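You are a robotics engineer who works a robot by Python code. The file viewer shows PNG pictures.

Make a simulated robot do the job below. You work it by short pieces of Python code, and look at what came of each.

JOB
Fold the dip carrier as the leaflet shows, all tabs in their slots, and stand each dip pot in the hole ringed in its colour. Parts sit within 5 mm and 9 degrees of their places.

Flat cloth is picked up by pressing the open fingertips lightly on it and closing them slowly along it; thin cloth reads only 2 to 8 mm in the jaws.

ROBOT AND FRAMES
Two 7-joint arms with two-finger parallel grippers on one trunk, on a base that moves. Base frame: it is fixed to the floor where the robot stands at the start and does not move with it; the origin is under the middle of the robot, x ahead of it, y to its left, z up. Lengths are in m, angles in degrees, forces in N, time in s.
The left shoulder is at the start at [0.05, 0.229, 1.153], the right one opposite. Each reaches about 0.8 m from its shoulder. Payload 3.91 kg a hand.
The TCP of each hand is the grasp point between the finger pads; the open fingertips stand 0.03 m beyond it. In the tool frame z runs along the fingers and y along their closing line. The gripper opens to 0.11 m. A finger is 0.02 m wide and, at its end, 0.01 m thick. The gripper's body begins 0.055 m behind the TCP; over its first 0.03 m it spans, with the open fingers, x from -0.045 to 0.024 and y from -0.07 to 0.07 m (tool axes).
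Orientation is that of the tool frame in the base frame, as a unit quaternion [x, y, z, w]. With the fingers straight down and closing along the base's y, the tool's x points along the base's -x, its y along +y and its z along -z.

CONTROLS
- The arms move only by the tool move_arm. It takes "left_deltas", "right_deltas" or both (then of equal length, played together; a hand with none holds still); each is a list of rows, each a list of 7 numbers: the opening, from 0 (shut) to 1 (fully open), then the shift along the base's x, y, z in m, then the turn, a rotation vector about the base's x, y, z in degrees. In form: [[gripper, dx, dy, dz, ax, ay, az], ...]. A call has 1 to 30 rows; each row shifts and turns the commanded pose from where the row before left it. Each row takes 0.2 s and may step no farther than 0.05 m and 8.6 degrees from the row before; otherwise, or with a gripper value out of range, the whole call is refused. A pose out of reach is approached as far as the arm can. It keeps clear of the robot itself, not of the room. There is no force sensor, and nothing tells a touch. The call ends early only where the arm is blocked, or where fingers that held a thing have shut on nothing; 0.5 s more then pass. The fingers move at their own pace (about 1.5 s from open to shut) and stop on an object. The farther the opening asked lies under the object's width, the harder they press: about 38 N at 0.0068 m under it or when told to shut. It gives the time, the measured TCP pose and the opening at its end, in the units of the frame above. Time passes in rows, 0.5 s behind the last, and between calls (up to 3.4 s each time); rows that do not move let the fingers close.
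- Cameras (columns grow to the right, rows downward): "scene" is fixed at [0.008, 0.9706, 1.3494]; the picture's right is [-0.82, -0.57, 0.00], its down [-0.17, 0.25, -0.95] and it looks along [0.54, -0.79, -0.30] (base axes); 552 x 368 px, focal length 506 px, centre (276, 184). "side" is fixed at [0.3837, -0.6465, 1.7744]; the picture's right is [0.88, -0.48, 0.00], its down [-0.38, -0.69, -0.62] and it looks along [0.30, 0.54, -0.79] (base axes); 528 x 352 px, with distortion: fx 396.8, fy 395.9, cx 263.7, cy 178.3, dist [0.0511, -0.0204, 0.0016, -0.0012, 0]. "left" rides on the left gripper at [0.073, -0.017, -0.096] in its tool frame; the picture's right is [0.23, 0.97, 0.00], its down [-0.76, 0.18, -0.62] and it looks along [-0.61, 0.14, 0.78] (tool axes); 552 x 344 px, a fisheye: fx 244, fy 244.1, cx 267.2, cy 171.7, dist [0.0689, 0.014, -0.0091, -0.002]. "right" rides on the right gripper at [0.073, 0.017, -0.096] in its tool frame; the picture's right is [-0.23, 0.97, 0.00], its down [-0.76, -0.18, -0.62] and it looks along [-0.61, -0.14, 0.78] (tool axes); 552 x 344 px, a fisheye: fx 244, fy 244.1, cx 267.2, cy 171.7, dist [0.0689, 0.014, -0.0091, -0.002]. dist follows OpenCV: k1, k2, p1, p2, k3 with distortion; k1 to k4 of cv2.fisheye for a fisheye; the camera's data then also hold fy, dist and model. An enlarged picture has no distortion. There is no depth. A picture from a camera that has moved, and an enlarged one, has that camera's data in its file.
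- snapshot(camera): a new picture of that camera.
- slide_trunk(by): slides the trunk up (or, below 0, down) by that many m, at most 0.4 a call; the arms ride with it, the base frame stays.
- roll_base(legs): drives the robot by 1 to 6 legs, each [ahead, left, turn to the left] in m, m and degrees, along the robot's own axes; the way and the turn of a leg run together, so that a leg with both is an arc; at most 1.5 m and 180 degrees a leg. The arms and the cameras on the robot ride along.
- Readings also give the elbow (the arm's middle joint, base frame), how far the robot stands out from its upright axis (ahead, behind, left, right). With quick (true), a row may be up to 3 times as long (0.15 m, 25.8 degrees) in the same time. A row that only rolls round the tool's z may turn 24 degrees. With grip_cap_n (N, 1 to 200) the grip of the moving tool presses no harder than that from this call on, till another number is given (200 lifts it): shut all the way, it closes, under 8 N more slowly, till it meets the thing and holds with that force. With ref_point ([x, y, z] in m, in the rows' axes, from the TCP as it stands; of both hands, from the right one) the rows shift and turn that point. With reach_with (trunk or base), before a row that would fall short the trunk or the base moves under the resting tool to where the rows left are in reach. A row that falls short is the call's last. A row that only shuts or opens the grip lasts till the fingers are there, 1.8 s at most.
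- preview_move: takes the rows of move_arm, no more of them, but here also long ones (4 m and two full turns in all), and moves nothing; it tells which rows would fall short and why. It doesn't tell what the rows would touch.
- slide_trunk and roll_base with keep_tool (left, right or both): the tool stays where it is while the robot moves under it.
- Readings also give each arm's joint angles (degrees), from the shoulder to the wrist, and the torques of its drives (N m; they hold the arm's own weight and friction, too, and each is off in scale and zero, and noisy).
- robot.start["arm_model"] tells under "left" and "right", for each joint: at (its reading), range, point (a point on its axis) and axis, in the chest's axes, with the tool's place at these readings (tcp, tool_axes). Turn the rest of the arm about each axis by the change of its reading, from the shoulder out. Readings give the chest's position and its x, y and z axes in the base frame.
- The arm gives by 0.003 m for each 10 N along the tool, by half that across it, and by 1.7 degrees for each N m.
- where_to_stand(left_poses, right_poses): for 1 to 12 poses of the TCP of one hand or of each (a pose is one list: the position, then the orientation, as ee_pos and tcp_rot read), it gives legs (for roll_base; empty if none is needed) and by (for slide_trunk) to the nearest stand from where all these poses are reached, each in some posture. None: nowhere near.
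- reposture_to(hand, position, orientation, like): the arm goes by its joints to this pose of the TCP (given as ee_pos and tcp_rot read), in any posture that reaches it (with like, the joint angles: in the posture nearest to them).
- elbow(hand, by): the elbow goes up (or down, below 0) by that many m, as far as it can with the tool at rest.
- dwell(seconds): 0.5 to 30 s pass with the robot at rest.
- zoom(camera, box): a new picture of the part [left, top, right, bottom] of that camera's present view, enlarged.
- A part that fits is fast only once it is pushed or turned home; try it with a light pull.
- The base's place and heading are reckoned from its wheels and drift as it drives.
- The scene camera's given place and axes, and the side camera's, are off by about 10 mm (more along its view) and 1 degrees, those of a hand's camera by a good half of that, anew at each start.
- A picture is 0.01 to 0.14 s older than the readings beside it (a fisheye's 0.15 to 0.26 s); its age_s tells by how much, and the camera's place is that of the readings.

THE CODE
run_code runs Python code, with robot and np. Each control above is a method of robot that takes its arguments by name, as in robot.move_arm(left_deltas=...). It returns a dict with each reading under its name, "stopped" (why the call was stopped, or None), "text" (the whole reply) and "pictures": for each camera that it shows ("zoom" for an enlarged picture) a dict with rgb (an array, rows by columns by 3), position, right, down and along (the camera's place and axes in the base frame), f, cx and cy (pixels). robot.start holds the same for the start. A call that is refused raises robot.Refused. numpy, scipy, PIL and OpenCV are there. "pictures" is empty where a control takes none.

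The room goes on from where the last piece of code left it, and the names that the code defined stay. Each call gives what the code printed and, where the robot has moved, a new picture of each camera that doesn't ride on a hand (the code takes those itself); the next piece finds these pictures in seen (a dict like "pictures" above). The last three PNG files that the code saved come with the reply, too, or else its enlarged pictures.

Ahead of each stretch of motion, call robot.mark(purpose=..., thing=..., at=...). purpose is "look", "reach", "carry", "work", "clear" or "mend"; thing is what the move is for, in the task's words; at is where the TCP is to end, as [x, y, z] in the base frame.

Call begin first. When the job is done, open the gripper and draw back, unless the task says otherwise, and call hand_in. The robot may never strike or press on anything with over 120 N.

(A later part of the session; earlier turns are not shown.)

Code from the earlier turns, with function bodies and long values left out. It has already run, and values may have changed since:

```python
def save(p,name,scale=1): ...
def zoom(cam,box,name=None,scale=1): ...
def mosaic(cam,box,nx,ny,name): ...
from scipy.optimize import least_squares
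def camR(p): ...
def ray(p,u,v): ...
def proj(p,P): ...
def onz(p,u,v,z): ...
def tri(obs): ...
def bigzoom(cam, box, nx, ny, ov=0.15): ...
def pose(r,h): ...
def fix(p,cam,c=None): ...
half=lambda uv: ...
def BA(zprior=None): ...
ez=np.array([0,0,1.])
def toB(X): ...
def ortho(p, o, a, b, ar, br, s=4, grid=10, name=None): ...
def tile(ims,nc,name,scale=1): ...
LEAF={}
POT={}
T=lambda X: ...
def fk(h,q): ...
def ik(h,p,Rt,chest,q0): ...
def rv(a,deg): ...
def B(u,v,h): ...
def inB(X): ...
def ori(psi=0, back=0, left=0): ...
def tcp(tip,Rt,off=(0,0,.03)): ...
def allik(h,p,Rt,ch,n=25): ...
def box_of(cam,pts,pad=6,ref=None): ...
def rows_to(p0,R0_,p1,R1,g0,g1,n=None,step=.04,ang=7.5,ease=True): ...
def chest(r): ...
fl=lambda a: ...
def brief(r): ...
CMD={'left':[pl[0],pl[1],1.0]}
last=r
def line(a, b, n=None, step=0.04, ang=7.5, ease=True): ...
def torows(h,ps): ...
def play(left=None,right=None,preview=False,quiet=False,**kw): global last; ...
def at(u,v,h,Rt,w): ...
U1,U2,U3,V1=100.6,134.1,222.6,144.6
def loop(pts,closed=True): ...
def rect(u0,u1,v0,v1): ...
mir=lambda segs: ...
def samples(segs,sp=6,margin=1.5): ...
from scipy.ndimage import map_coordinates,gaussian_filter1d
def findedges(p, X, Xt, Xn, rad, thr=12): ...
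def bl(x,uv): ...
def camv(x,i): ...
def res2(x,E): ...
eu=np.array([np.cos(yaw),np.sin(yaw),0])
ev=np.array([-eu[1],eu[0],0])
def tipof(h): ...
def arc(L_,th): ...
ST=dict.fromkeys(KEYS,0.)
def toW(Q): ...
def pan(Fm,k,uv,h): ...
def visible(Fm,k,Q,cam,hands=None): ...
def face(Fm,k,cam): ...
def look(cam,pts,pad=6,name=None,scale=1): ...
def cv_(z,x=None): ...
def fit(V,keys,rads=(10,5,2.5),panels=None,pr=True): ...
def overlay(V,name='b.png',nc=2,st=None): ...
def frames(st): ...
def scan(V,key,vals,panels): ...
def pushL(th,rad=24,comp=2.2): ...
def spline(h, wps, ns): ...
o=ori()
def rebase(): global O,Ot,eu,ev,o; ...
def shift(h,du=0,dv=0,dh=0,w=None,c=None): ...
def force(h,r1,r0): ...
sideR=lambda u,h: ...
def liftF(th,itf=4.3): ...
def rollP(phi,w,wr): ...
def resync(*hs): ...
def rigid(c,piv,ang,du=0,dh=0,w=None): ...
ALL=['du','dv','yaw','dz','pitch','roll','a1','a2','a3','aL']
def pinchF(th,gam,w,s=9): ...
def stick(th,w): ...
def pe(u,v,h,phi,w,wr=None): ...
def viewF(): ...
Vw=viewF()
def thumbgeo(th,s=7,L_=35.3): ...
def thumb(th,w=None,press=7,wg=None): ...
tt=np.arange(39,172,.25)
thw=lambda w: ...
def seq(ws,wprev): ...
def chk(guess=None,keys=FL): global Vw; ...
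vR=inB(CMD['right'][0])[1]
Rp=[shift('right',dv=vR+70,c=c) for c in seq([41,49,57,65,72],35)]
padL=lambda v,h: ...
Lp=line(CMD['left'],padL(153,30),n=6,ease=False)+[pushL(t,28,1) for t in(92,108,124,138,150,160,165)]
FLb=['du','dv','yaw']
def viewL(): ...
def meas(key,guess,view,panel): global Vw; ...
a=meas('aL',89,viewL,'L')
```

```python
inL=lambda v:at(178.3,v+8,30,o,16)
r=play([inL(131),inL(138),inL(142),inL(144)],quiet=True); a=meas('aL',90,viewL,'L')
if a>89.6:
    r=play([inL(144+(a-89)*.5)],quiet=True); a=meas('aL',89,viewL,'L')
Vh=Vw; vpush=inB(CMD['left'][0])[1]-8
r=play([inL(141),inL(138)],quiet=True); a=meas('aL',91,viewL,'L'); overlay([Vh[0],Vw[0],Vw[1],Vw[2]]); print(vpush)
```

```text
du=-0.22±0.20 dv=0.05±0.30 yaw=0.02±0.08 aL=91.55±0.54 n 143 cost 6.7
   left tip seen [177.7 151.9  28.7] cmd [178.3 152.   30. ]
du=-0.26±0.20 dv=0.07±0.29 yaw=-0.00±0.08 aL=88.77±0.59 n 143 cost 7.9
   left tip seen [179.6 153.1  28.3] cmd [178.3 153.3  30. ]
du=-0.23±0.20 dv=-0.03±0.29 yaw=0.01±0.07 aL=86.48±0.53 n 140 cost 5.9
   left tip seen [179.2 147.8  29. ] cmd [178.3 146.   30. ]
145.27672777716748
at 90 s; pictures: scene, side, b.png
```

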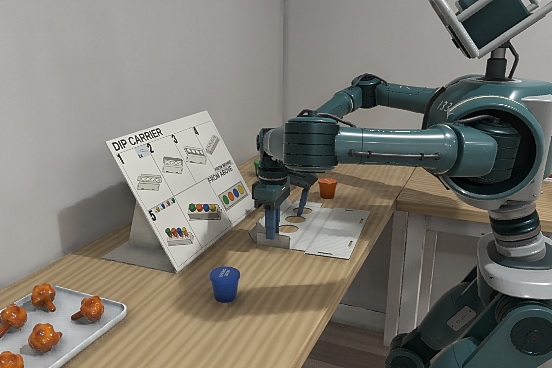

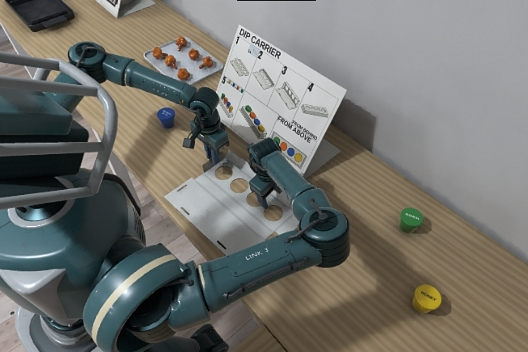

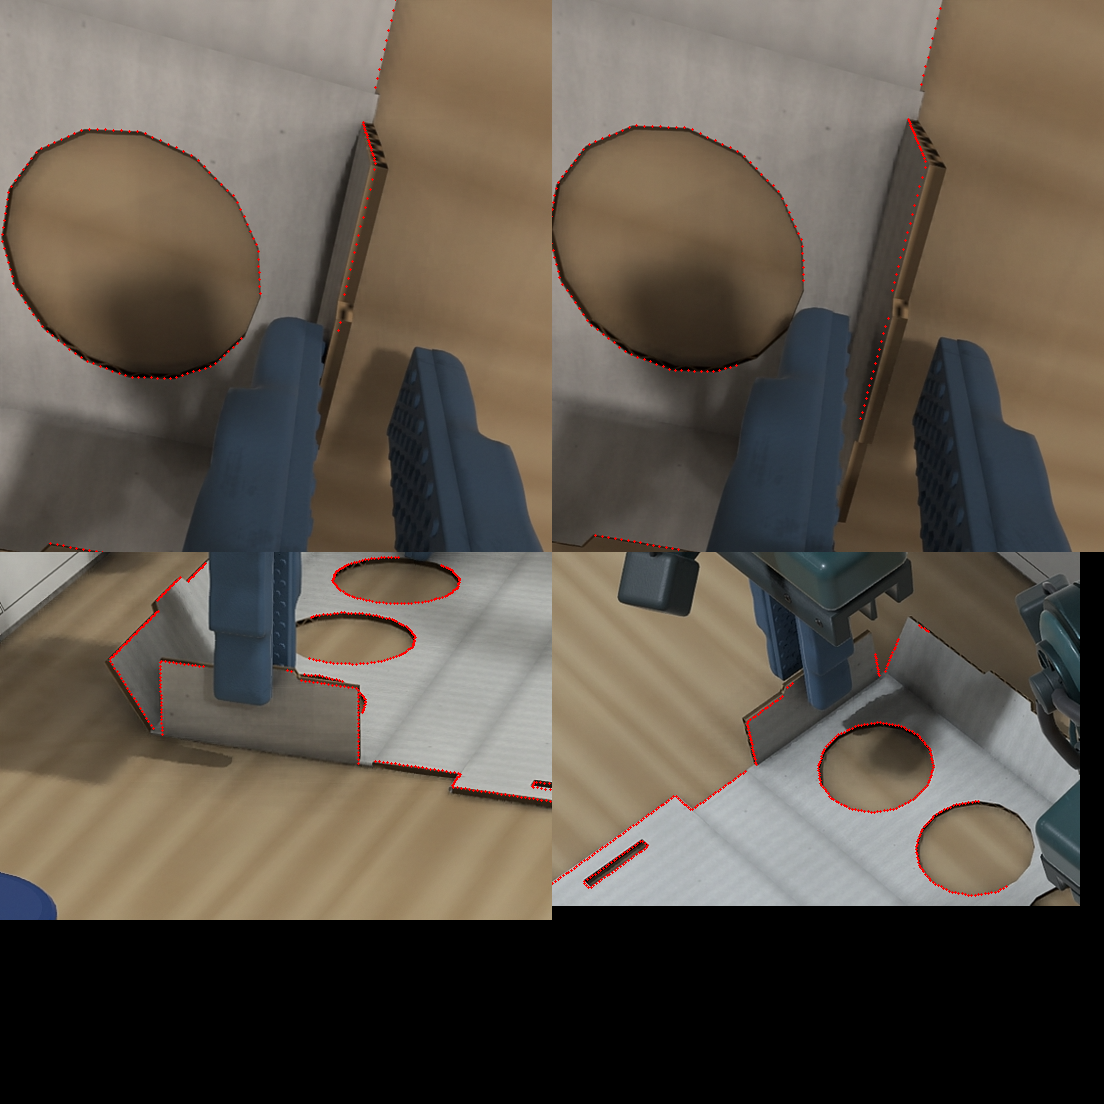

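```python
def hz(cam,pts,pad,V):
    z=look(cam,pts,pad); z['x']=[v for v in V if v and v['cam']==cam][0]['x']; return z
z1=hz('left',[B(130,136,3),B(130,152,3),B(168,152,34),B(168,136,34)],4,Vw)
z2=hz('left',[B(150,102,3),B(178,132,3),B(190,102,3),B(178,74,3)],4,Vw)
fit(Vw+[z2],FLb,(4,2),['top','back']); z1['x']=z2['x']
i1=ortho(cv_(z1),B(0,0,3),ev,eu,(152,136),(150,126),24,1); i2=ortho(cv_(z1),B(0,0,33.2),ev,eu,(152,136),(160,136),24,1)
zs=hz('side',[B(150,144,20)],8,Vw); i3=ortho(cv_(zs),B(0,0,33.2),ev,eu,(152,136),(160,136),24,1)
i4=ortho(cv_(z1),B(139.2,0,0),ev,ez,(156,132),(36,0),16,1)
tile([i1,i2,i3,i4],4,'a.png'); tile([z1,zs],2,'b.png')
```

```text
du=-0.22±0.21 dv=-0.13±0.42 yaw=0.03±0.12 n 110 cost 3.9
   left tip seen [179.3 147.7  28.8] cmd [178.3 146.   30. ]
at 90 s; pictures: a.png, b.png
```

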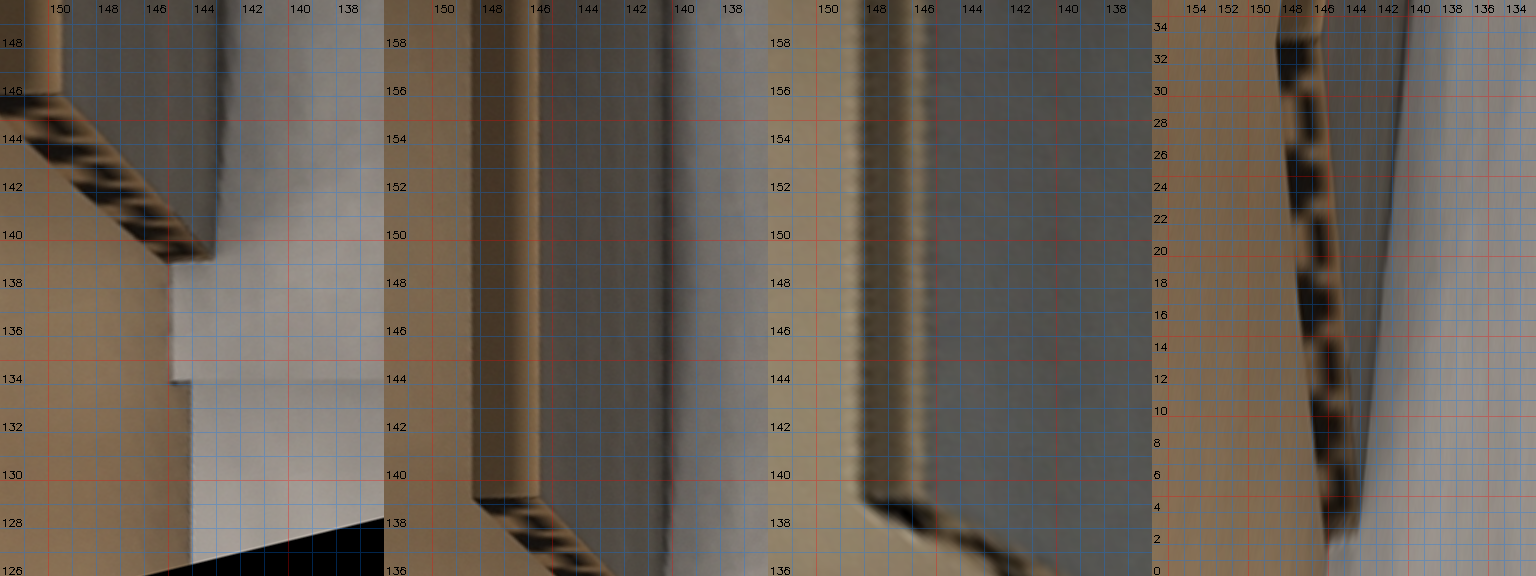

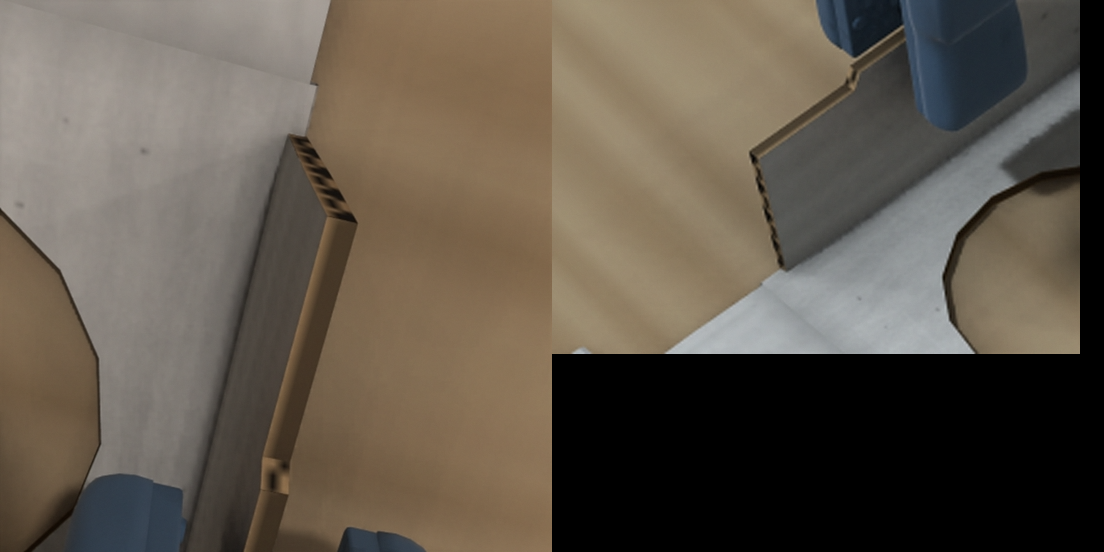

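```python
def flapedge(side='L'):
    global Vw
    sg=1 if side=='L' else -1; cam='left' if side=='L' else 'right'
    V=[look(cam,[B(135,sg*170,3),B(215,sg*170,3),B(215,sg*70,3),B(135,sg*70,3)],0),look(cam,[B(150,sg*102,3),B(178,sg*132,3),B(190,sg*102,3),B(178,sg*74,3)],4),look(cam,[B(115,sg*136,3),B(115,sg*152,3),B(168,sg*152,34),B(168,sg*136,34)],4),look('scene',[B(170,100,10)],30),look('side',[B(170,60,10)],28)]
    fit(V,FLb,(16,8,4,2),['top','back']); Fm=frames(ST); o_=toW(pan(Fm,'top',[(0,0)],33.2))[0]; a_=toW(pan(Fm,'top',[(0,sg*1000)],33.2))[0]-o_; b_=toW(pan(Fm,'top',[(1000,0)],33.2))[0]-o_
    im=ortho(cv_(V[2]),o_,a_,b_,(138,152),(160,142),24,0).astype(float).mean(0); g=np.abs(gaussian_filter1d(im,2,axis=0,order=1)).sum(1)
    pk=[(round(138+i/24,2),round(g[i],1)) for i in range(1,len(g)-1) if g[i]>g[i-1] and g[i]>=g[i+1] and g[i]>4]; print('  edges',[(float(a),float(b)) for a,b in pk])
    Vw=V
    return [ortho(cv_(V[2]),o_-ez*.0302,a_,b_,(136,152),(150,126),24,1),ortho(cv_(V[2]),o_,a_,b_,(136,152),(160,136),24,1)]
cL=lambda v:at(178.3,v,30,o,16)
r=play([cL(142),cL(139),cL(137.3)],quiet=True); ims=flapedge()
zs=look('side',[B(56,144,3)],10); zq=look('side',[B(100,144,3)],22); zq['x']=np.zeros(6)
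ims+=[ortho(cv_(zs),B(0,0,4),ev,eu,(138,160),(68,44),24,1),ortho(cv_(zq),B(0,0,3.3),ev,eu,(138,160),(116,92),24,1)]
tile(ims,2,'a.png')
```

```text
du=-0.20±0.17 dv=-0.23±0.33 yaw=0.06±0.09 n 142 cost 6.3
   left tip seen [180.4 141.1  29. ] cmd [178.3 137.3  30. ]
  edges [(138.67, 9.9), (144.29, 15.2), (144.62, 5.7), (145.21, 5.2), (147.12, 20.2)]
at 91 s; pictures: scene, side, a.png
```

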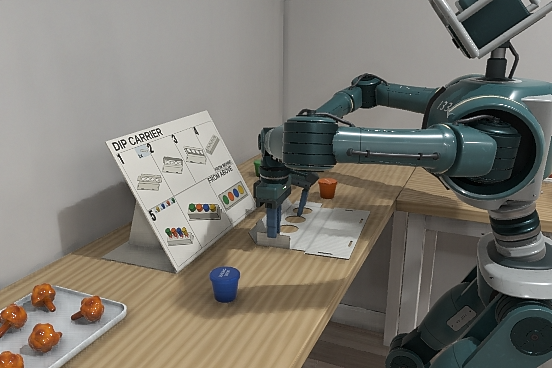

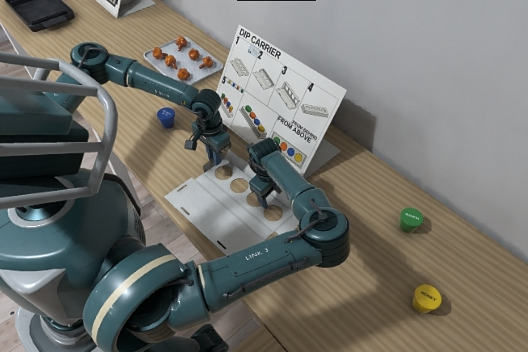

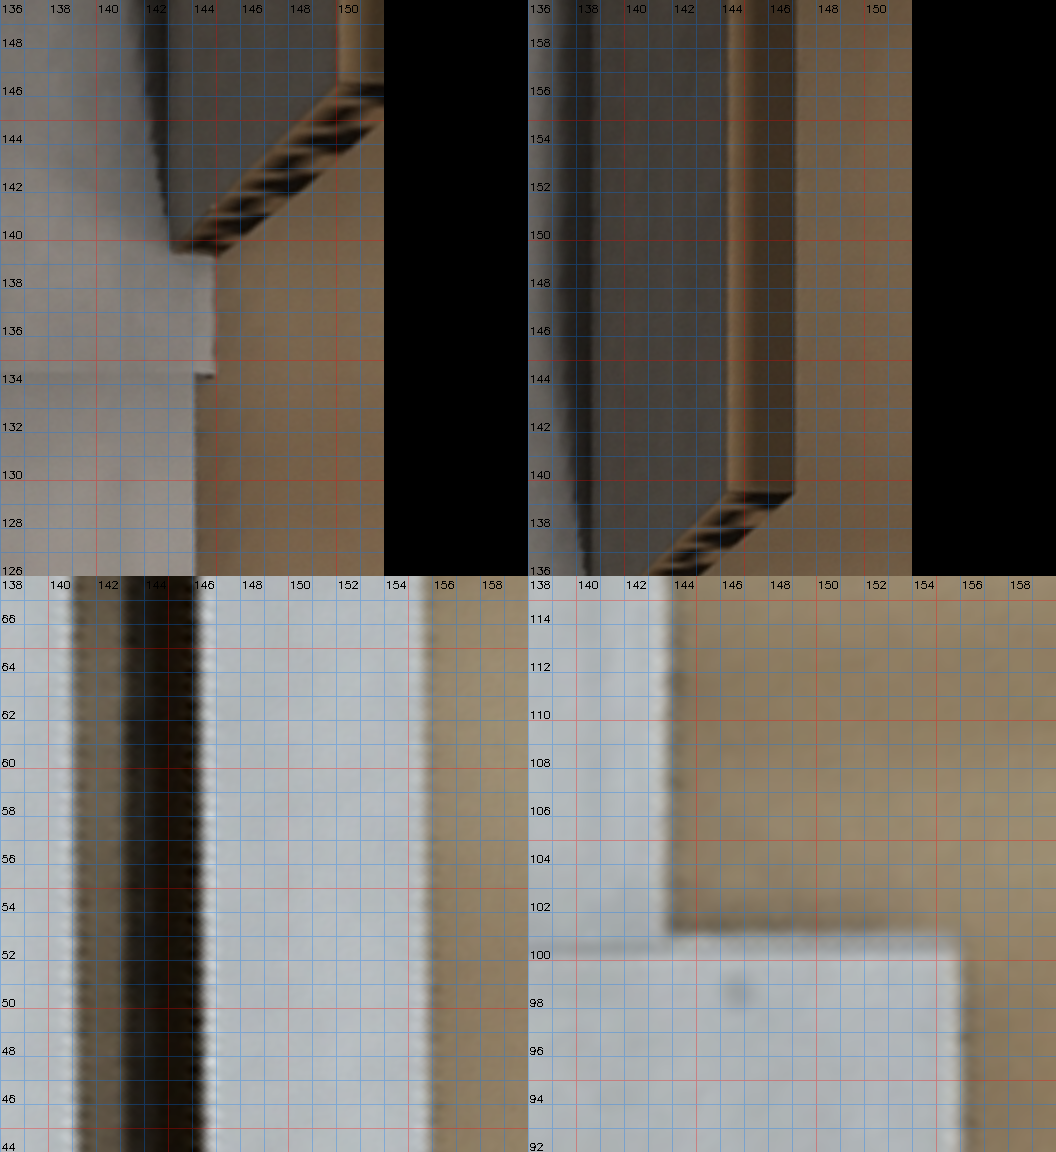

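```python
r=play([cL(136.0),cL(136.0),cL(136.0),cL(139),cL(142)],quiet=True); ims=flapedge(); tile(ims,2,'a.png')
```

```text
du=-0.21±0.17 dv=-0.06±0.34 yaw=0.05±0.09 n 140 cost 5.8
   left tip seen [179.  141.   27.8] cmd [178.3 142.   30. ]
  edges [(138.88, 16.3), (141.33, 14.4), (141.67, 6.2), (142.29, 5.8), (144.21, 22.5)]
at 92 s; pictures: scene, side, a.png
```

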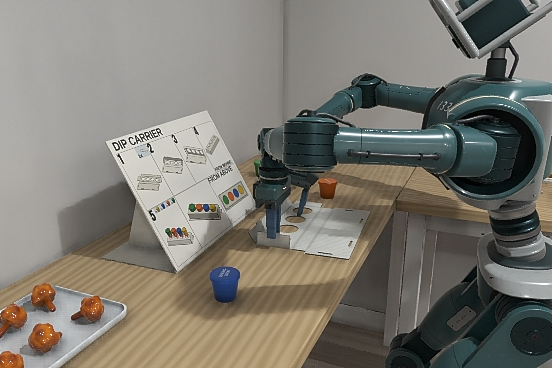

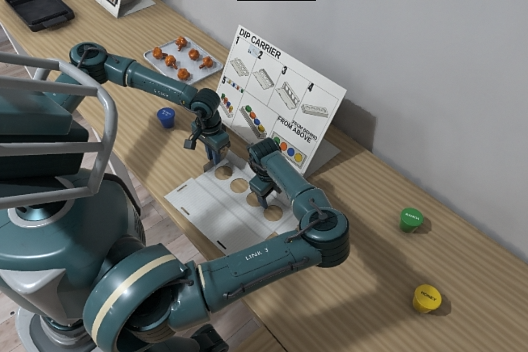

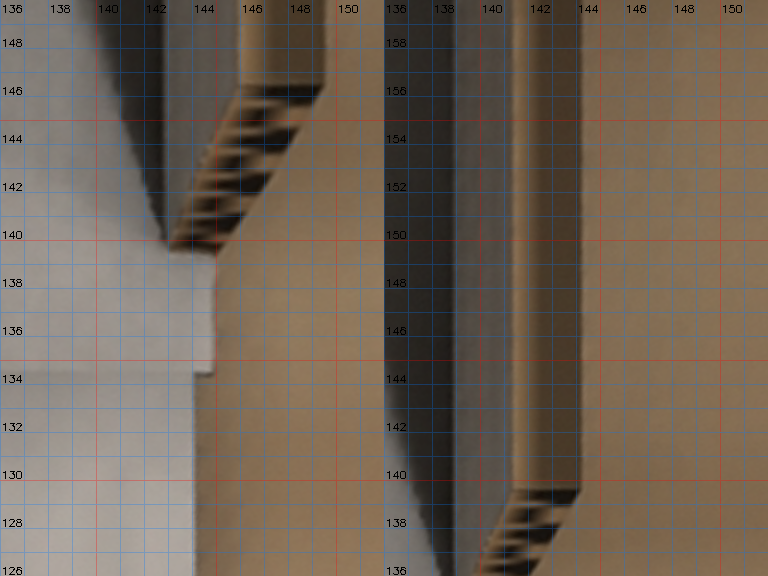

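```python
r=play([cL(147),cL(150),cL(151.2),cL(151.3),cL(151.3),cL(151.3),cL(148),cL(145)],quiet=True); ims=flapedge(); tile(ims,2,'a.png')
```

```text
du=-0.20±0.17 dv=-0.15±0.33 yaw=0.05±0.09 n 141 cost 5.4
   left tip seen [179.6 146.3  27.1] cmd [178.3 145.   30. ]
  edges [(138.17, 6.0), (139.96, 13.4), (143.46, 14.1), (143.75, 5.8), (144.33, 5.5), (146.29, 20.5)]
at 94 s; pictures: scene, side, a.png
```

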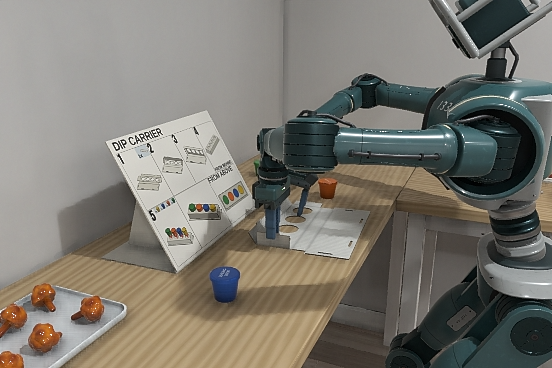

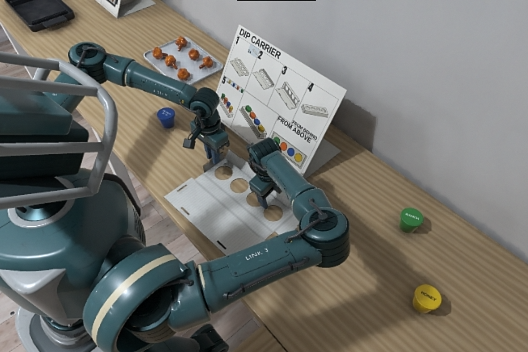

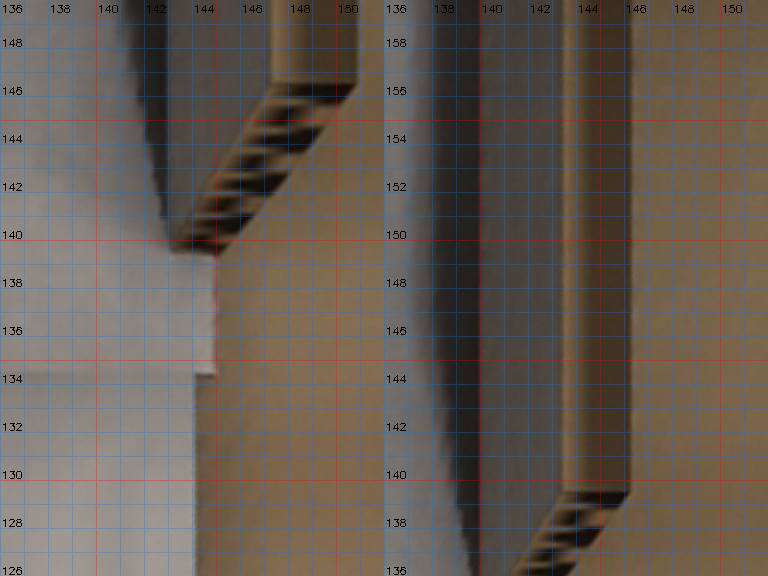

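```python
rebase(); ST['aL']=89.4; print({n:inB(POT[n]).round(0) for n in POT})
padR=lambda v,h,w=80:at(177.5,-(v-w/2),h,o,w)
robot.mark(purpose='reach',thing='dip carrier, right end flap',at=fl(padR(183.5,0)[0]))
Rp=spline('right',[shift('right',dh=40),at(177.5,-143.5,34,ori(-4),80),padR(183.5,0)],[3,11,4])
Lp=spline('left',[at(178,145,46,o,16),at(177.5,125,48,o,0),at(177.5,68.3,30,o,0),at(177.5,68.3,-6,o,0)],[3,4,7,4])
play(Lp,Rp,preview=True)
r=play(Lp,Rp)
def viewR():
    return [look('right',[B(135,-185,3),B(225,-185,3),B(225,-80,3),B(135,-80,3),B(222,-150,35)],0),look('scene',[B(170,-130,10)],26),look('scene',[B(170,110,10)],30),look('side',[B(170,30,10)],28),look('side',[B(175,-140,10)],26)]
a=meas('aR',0,viewR,'R'); overlay(Vw[:2]+Vw[3:])
```

```text
{'blue': array([192., 387.,  48.]), 'orange': array([ 143., -245.,   49.]), 'green': array([ 402., -386.,   49.]), 'yellow': array([ 241., -525.,   49.])}
every row is in reach
t 97.7 stopped None
left tip [178.1  69.1   5.4] w 0.0 err [ 0.6  0.8 11.4] rot [ 0.03 -0.58  0.05] 
   q [92.7, 18.8, -105.3, 90.5, -87.9, 75.2, -110.3] tq [4.01, 0.0, -0.46, 0.0, -0.51, -0.76, -0.05]
right tip [ 177.2 -144.     2.9] w 0.0797 err [-0.3 -0.5  2.9] rot [-0.13 -0.1  -0.06] 
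   q [93.7, 40.1, -107.3, 101.3, -90.0, 75.0, -117.7] tq [11.19, -0.21, 4.8, -0.05, -0.17, -0.04, -0.07]
du=-0.66±0.15 dv=0.45±0.21 yaw=-0.26±0.05 aR=0.65±0.26 n 243 cost 10.9
   right tip seen [ 178.1 -145.6    3. ] cmd [ 177.5 -143.5    0. ]
at 98 s; pictures: scene, side, b.png
```

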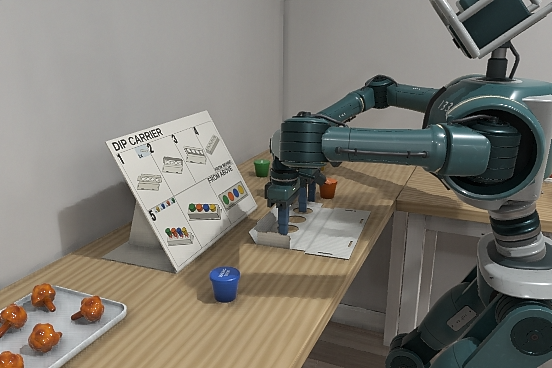

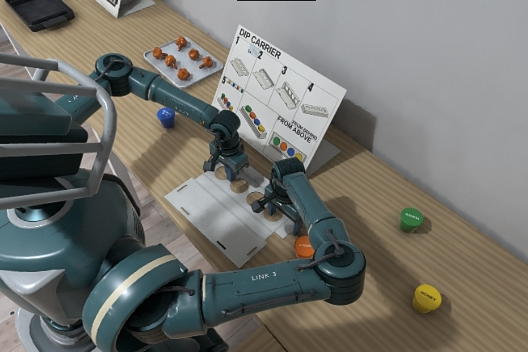

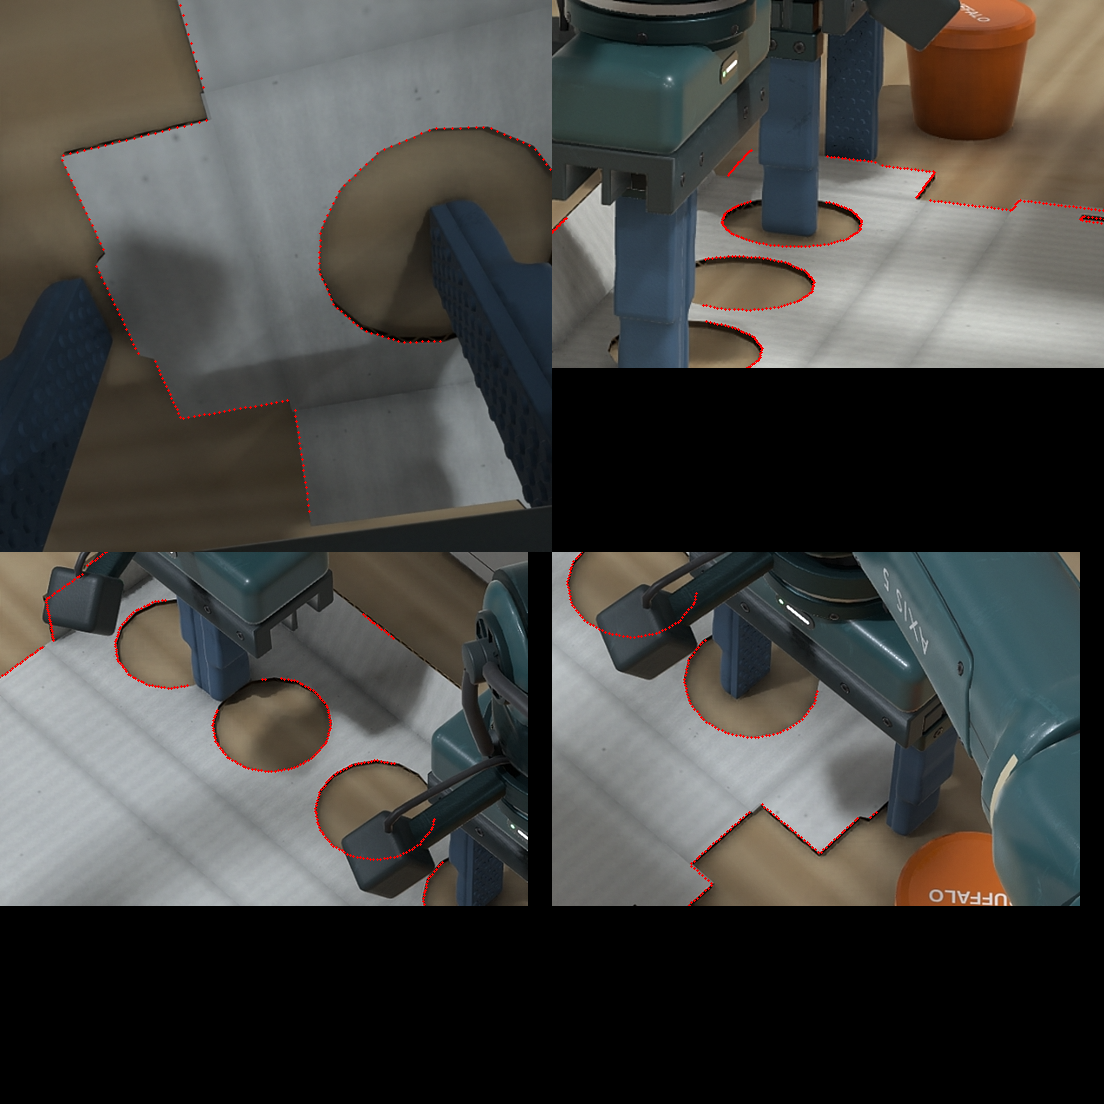

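```python
rebase(); rb=last
padR=lambda v,h,w=80:at(177.8,-(v-w/2)+1.3,h+.8,o,w)
robot.mark(purpose='work',thing='dip carrier, right end flap',at=fl(padR(117,7)[0]))
Rp=[padR(181,-.3),padR(179,-.3),padR(177,-.3),padR(175.7,0),padR(175.7,.4)]
for th in(3,7,12,17,22,27,31):
    d,h=arc(35,th); Rp.append(padR(V1+d-3.8,h))
Rp+=[padR(177,18),padR(183,13),padR(184,6),padR(183,1)]
r=play(None,Rp)
Vw=viewR(); scan(Vw,'aR',np.arange(0,16,1.5),['R']); a=meas('aR',ST['aR'],viewR,'R'); overlay(Vw[:2]+Vw[4:])
```

```text
t 102.0 stopped None
left tip [178.5  69.4   5.4] w 0.0 err [ 0.7  0.7 11.4] rot [-0.06 -0.45  0.05] 
   q [92.5, 18.7, -105.4, 90.4, -88.0, 75.2, -110.4] tq [4.34, -0.51, -0.65, 0.21, -0.49, -0.77, 0.03]
right tip [ 175.2 -142.     1.2] w 0.0797 err [-2.6 -0.3 -0.6] rot [-0.21  0.15  0.19] 
   q [93.8, 39.8, -107.6, 101.5, -90.0, 74.8, -117.3] tq [11.87, -0.22, 5.4, -0.73, -0.25, -0.3, 0.02]
du=0.03±0.15 dv=0.07±0.21 yaw=0.00±0.05 aR=8.60±0.27 n 238 cost 8.7
   right tip seen [ 175.7 -142.9    0.3] cmd [ 177.8 -141.7    1.8]
at 102 s; pictures: scene, side, b.png
```

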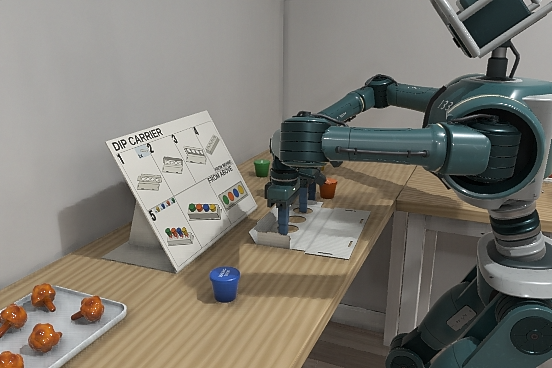

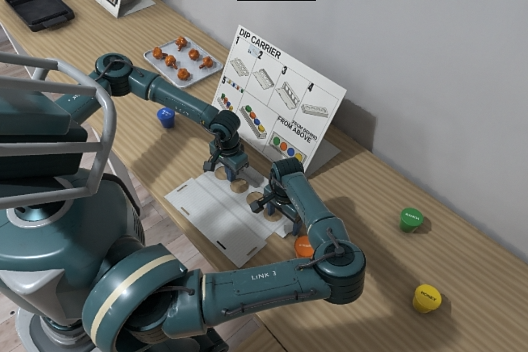

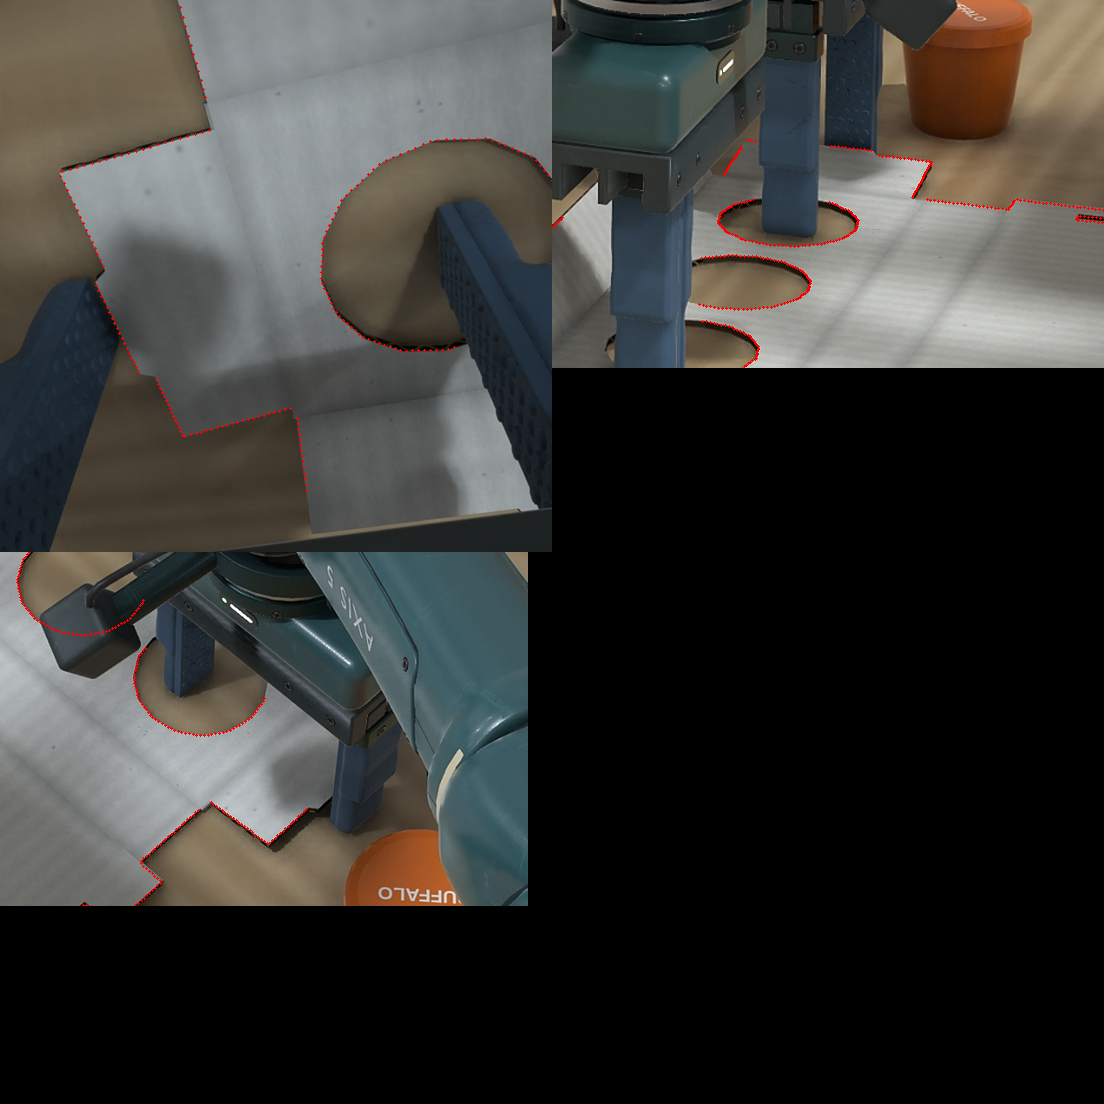

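```python
def pushR(th,rad=28,comp=1):
    d,h=arc(rad,th); t=np.radians(th); return padR(V1+d-comp*np.sin(t),h+comp*np.cos(t)*.7)
Rp=[padR(180.5,.3),padR(178,.3),padR(176.2,.6)]
for th in(12,17,23,30,38,46,54,62,70):
    d,h=arc(35,th); Rp.append(padR(V1+d-3*min(1,(80-th)/40),h-4.8-(th-9)*.04))
Rp+=[padR(152,27.5),pushR(92)]
r=play(None,Rp,quiet=True); Vw=viewR(); scan(Vw,'aR',np.arange(6,100,3),['R']); a=meas('aR',ST['aR'],viewR,'R')
if a>75:
    r=play(None,[pushR(t) for t in(106,122,138,152,163,170,173)],quiet=True); a=meas('aR',172,viewR,'R')
overlay(Vw[:2]+Vw[4:])
```

```text
du=0.07±0.15 dv=-0.04±0.24 yaw=0.07±0.06 aR=88.92±0.28 n 222 cost 14.8
   right tip seen [ 176.2 -108.2   27. ] cmd [ 177.8 -102.8   30.3]
du=0.04±0.15 dv=-0.00±0.23 yaw=0.04±0.06 aR=172.50±0.22 n 218 cost 12.4
   right tip seen [178.4 -78.5   7.6] cmd [177.8 -75.6   6.5]
at 107 s; pictures: scene, side, b.png
```

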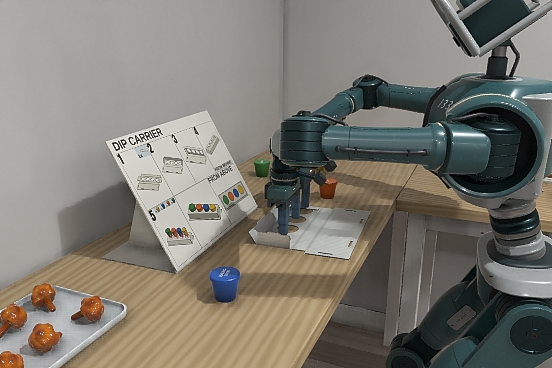

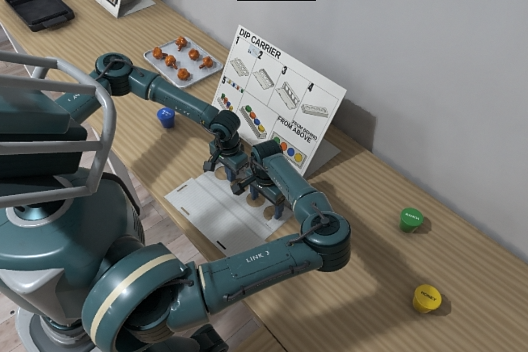

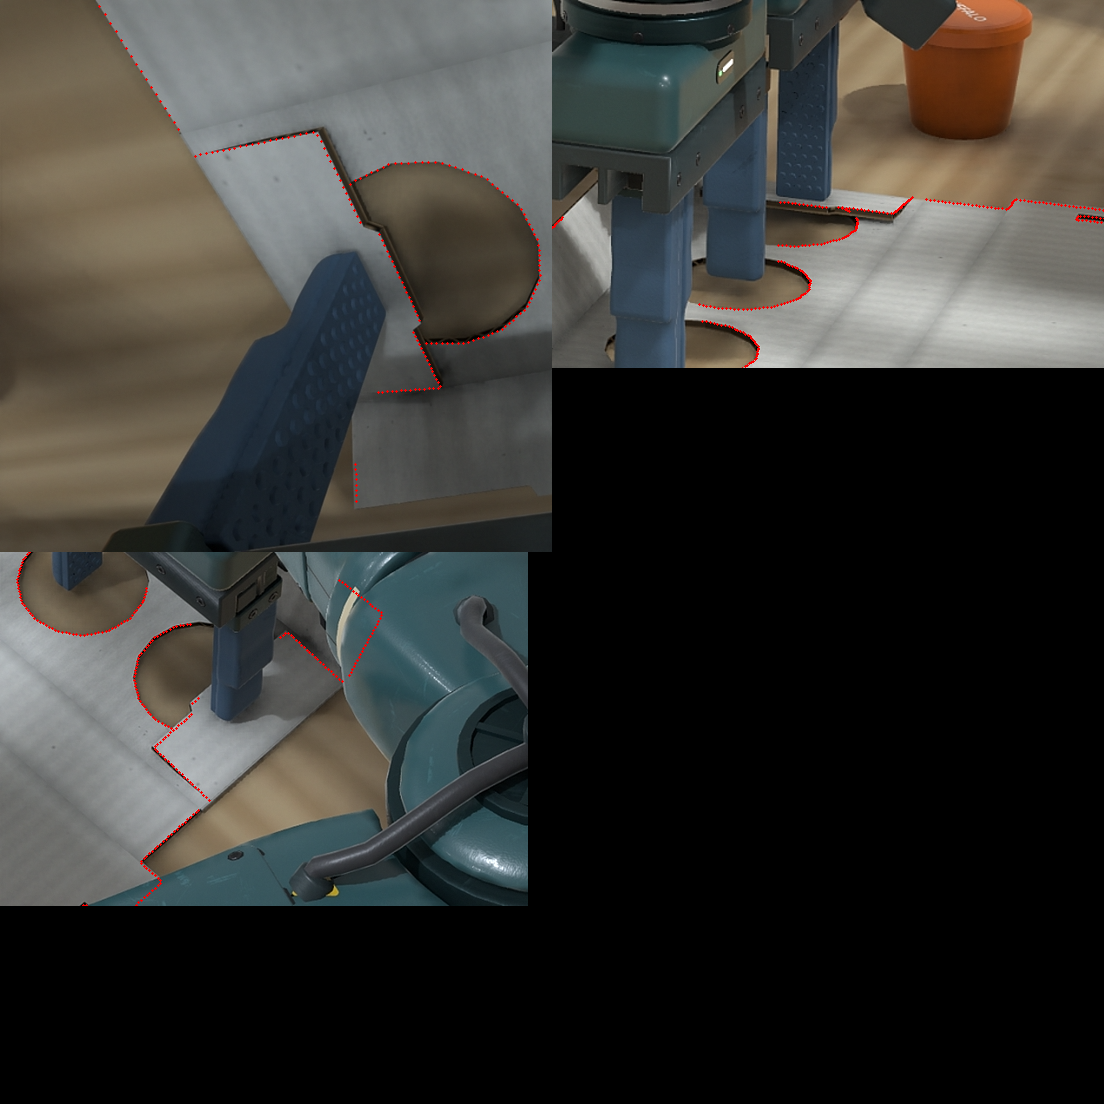

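```python
r=play(None,[pushR(175),pushR(175)]+[pushR(t,28,0) for t in(165,150,135,120,106,96,89)]+[padR(151,29),padR(153,29)],quiet=True)
Vw=viewR(); scan(Vw,'aR',np.arange(75,100,1.5),['R']); a=meas('aR',ST['aR'],viewR,'R')
ims=flapedge('R'); tile(ims,2,'a.png')
```

```text
du=0.02±0.15 dv=0.10±0.23 yaw=0.03±0.06 aR=89.98±0.24 n 243 cost 17.8
   right tip seen [ 178.7 -113.5   28. ] cmd [ 177.8 -111.7   29.8]
du=0.13±0.17 dv=-0.31±0.33 yaw=0.05±0.09 n 143 cost 6.4
   right tip seen [ 179.1 -113.9   27.7] cmd [ 177.8 -111.7   29.8]
  edges [(142.92, 11.5), (143.42, 5.2), (143.92, 5.5), (145.83, 20.6)]
at 109 s; pictures: scene, side, a.png
```

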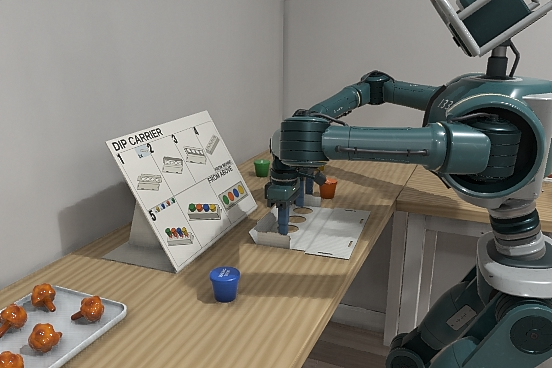

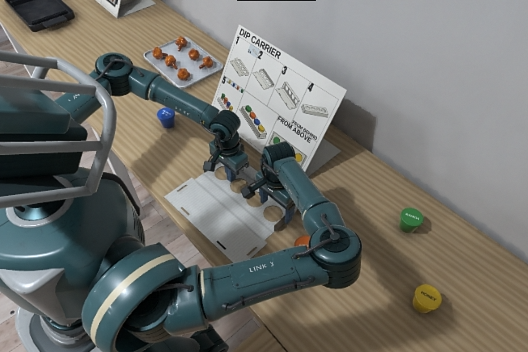

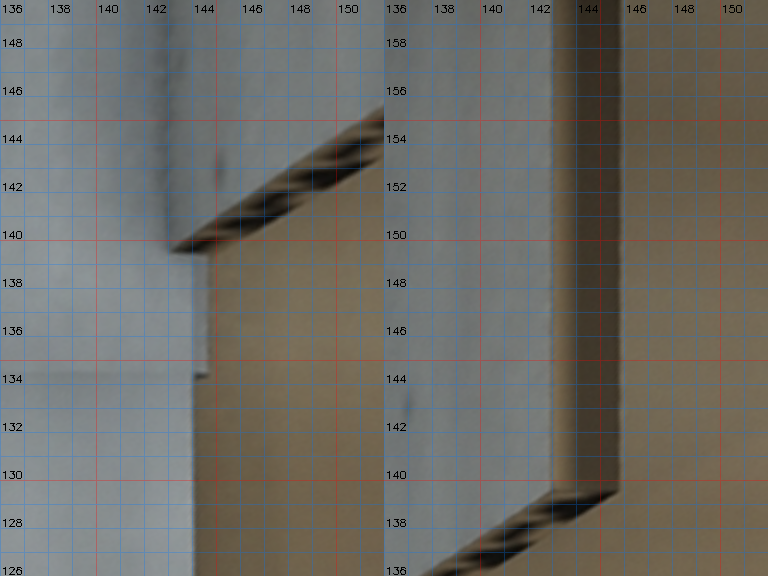

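```python
rebase(); ST['aR']=90.; print({k:inB(v).round(0) for k,v in LEAF.items()}, inB(chest(last)[0]).round(0))
D2=lambda a:np.array([np.cos(np.radians(a)),np.sin(np.radians(a))])
def chain(a1,a2,a3):
    c1=np.array([U1,1.5]); c2=c1+(U2-U1)*D2(a1); c3=c2+(U3-U2)*D2(a1+a2); return c1,c2,c3,a1+a2+a3
def onwall(a,r_): c1,c2,c3,al=chain(*a); return c3+r_*D2(al)+1.5*D2(al-90)
cr=lambda a,b:a[0]*b[1]-a[1]*b[0]
def natural(tau,c=8,dl=-5,r_=23):
    def f(x):
        a=(x[0],tau-x[0],x[1]); c1,c2,c3,al=chain(*a); p=onwall(a,r_); Fv=x[2]*D2(al+90+dl)
        m=lambda t:min(t,.447*t+5.7)+c
        return [cr(p-c1,Fv)-m(a[0]),cr(p-c2,Fv)-m(a[1]),max(0,cr(p-c3,Fv)-1.5*c)-(a[2]-56)]
    s=least_squares(f,[tau/2,60,.4]); return np.array([s.x[0],tau-s.x[0],s.x[1]]),s.x[2]*4.3
for tau in(15,30,45,60,75,90,105,120,130,140):
    print(tau,*[f'{natural(tau,c,dl,23 if tau<90 else 14)[0].round(0)} {onwall(natural(tau,c,dl,23 if tau<90 else 14)[0],20).round(0)} {natural(tau,c,dl)[1]:.1f}N |' for c,dl in((8,-5),(8,-17),(25,-5))])
ch=chest(last)
for nm,h,c in [('hold','left',at(42.7,30,10,ori(0,40),110)),('hold2','left',at(42.7,50,10,ori(0,40),110)),('back','left',at(0,60,30,ori(0,35),110)),('f0','right',at(247,-34,14,ori(-90,-20),0)),('f1','right',at(150,-34,115,ori(-90,-35),0)),('f2','right',at(55,-34,62,ori(-90,-40),0)),('f3','right',at(21,-34,20,ori(-90,0),0))]:
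    q,e,el=ik(h,c[0],c[1],ch,np.array(last[h+'_joint angles'])+np.r_[np.zeros(6),90*(h=='right')]); print(nm,q.round(0),round(e,1),el.round(2))
play(spline('left',[at(177,68,25,o,110),at(42.7,30,25,ori(0,40),110),at(42.7,30,10,ori(0,40),110),at(0,60,30,ori(0,35),110)],[2,8,3,4]),preview=True)
```

```text
{'TL': array([471., 330., 264.]), 'TR': array([455., -91., 265.]), 'BL': array([320., 337.,   2.]), 'BR': array([307., -86.,   3.])} [-286.   13.  293.]
15 [ 9.  6. 56.] [227.  48.] 0.8N | [ 9.  6. 56.] [227.  48.] 0.6N | [11.  4. 56.] [227.  49.] 1.6N |
30 [19. 11. 56.] [212.  77.] 1.0N | [20. 10. 56.] [212.  77.] 0.9N | [22.  8. 56.] [211.  78.] 1.8N |
45 [26. 19. 56.] [191.  99.] 1.2N | [27. 18. 56.] [191.  99.] 1.0N | [30. 15. 56.] [190. 101.] 2.1N |
60 [32. 28. 56.] [166. 115.] 1.4N | [34. 26. 56.] [165. 116.] 1.2N | [35. 25. 56.] [165. 116.] 2.3N |
75 [38. 37. 56.] [138. 124.] 1.7N | [41. 34. 56.] [137. 125.] 1.4N | [38. 37. 56.] [138. 124.] 2.6N |
90 [42. 48. 56.] [110. 125.] 1.9N | [47. 43. 56.] [108. 127.] 1.6N | [39. 51. 56.] [111. 124.] 2.9N |
105 [44. 61. 56.] [ 83. 118.] 2.2N | [52. 53. 56.] [ 80. 121.] 1.8N | [36. 69. 56.] [ 86. 115.] 3.3N |
120 [45. 75. 56.] [ 60. 105.] 2.6N | [55. 65. 56.] [ 55. 109.] 2.0N | [31. 89. 56.] [65. 98.] 3.7N |
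130 [45. 85. 56.] [47. 92.] 3.0N | [57. 73. 56.] [42. 97.] 2.2N | [ 29. 101.  56.] [53. 85.] 3.9N |
140 [45. 95. 56.] [37. 78.] 3.5N | [58. 82. 56.] [31. 83.] 2.3N | [ 29. 111.  56.] [42. 71.] 4.2N |
hold [  84.    7. -113.  133. -142.  102.  -52.] 0.0 [0.49 0.19 1.11]
hold2 [  83.   11. -114.  136. -145.  102.  -54.] 0.0 [0.48 0.21 1.11]
back [  85.   10. -110.  143. -135.  105.  -48.] 0.0 [0.49 0.2  1.12]
f0 [ 85.   4. -98.  41. -74.  97. -51.] 0.0 [ 0.64 -0.27  1.12]
f1 [ 93.  14. -94.  65. -57. 108. -33.] 0.0 [ 0.65 -0.32  1.16]
f2 [ 88.  22. -99.  88. -55.  96. -23.] 0.0 [ 0.66 -0.36  1.14]
f3 [  94.   26. -105.  126.  -95.   77.   12.] 0.0 [ 0.66 -0.39  1.17]
left hand would fall short: row 16, 17 (row 16: the arm would meet the robot's body; short by 0.017 m and 1.0 degrees; no clear posture reaches the last pose from here; it does with the base -0.071 m ahead and 0.071 to the left; it does with the tool turned by [-4.0, 14.0, 0.0] degrees about the base axes; with reach_with the robot looks for a place from which the rows are in reach)
at 109 s; pictures: scene, side
```

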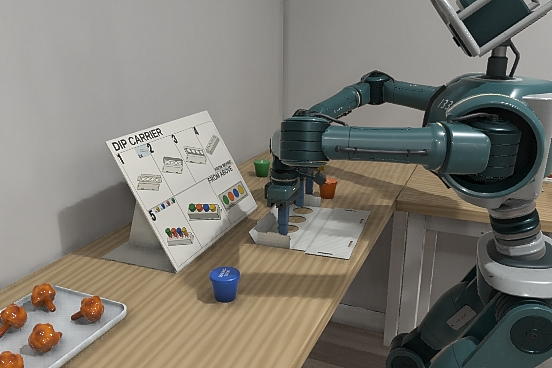

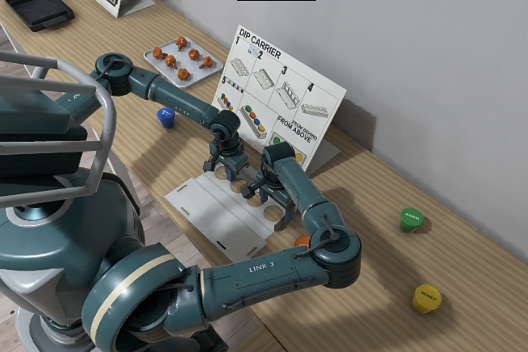

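```python
VF=-33.3
def fold(a,lean,w,wg=None,rb_=23,off=0):
    wg=w if wg is None else wg; al=sum(a); e=D2(-lean)
    if al<90-lean: Pn=onwall(a,31.9)-(31.9-rb_)*D2(90-lean)+10*e
    elif al<180-lean: Pn=onwall(a,rb_)+10*e
    else: Pn=onwall(a,rb_-10)
    c=Pn+(wg/2+off)*e+D2(90-lean)*1.0
    return at(c[0],VF,c[1],ori(-90,-lean),w)
o40=ori(0,40)
robot.mark(purpose='reach',thing='dip carrier, top panel',at=fl(fold((0,0,56),20,0)[0]))
Lp=spline('left',[at(172,66,18,o,0),at(110,55,26,ori(0,20),0),at(35,50,20,o40,100),at(35,50,2,o40,100)],[3,4,5,4])
Rp=spline('right',[shift('right',dh=20),at(190,-95,54,ori(-20),80),at(263,VF,50,ori(-90,-20),0),fold((0,0,56),20,0,off=4)],[2,3,10,4])
play(Lp,Rp,preview=True)
r=play(Lp,Rp)
def viewB(hands=True):
    Fm=frames(ST); w=lambda k,u,v:toW(pan(Fm,k,[(u,v)],1.5))[0]
    V=[look('scene',[w('top',178,144),w('front',250,144),w('back',101,144)],10),look('scene',[w('top',178,-100),w('front',250,-100),w('back',101,-100)],10),look('scene',[w('base',0,150),w('base',100,150),w('base',0,50)],6),
       look('side',[w('top',178,100),w('front',250,100),w('back',101,140)],14),look('side',[w('top',178,-110),w('front',250,-110),w('back',101,-140)],14),look('side',[w('base',0,-150),w('base',100,-150),w('base',0,-50)],6)]
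    if hands: V+=[look('left',[w('top',178,130),w('top',178,-60),w('front',254,-34),w('back',101,0)],8),look('right',[w('top',150,0),w('front',254,20),w('front',254,-70),w('top',150,-70)],8)]
    return V
BK=['du','dv','yaw','a1','a2','a3']
Vw=viewB(); fit(Vw,BK,(10,5,2)); overlay([Vw[i] for i in(0,1,6,7)])
```

```text
every row is in reach
t 113.6 stopped None
left tip [34.6 52.  10.6] w 0.1 err [-0.4  2.   8.6] rot [ 0.01 -1.3   0.05] 
   q [94.6, 3.5, -120.8, 137.1, -138.2, 97.1, -40.6] tq [2.87, -0.15, -0.45, 0.96, 1.07, -2.79, 0.09]
right tip [252.3 -33.4  14.6] w 0.0002 err [ 0.2 -0.1 -0.3] rot [ 0.21 -0.28 -0.15] 
   q [88.3, 3.1, -105.0, 40.4, -67.1, 94.6, -52.4] tq [16.02, -0.92, 3.48, -0.78, 0.2, 0.23, -0.08]
du=-0.09±0.13 dv=0.04±0.15 yaw=-0.05±0.02 a1=0.20±0.19 a2=0.36±0.26 a3=56.13±0.31 n 605 cost 53.5
   left tip seen [34.3 52.5  9.9] cmd [35. 50.  2.]
   right tip seen [250.7 -32.5  14.9] cmd [252.1 -33.3  14.9]
at 114 s; pictures: scene, side, b.png
```

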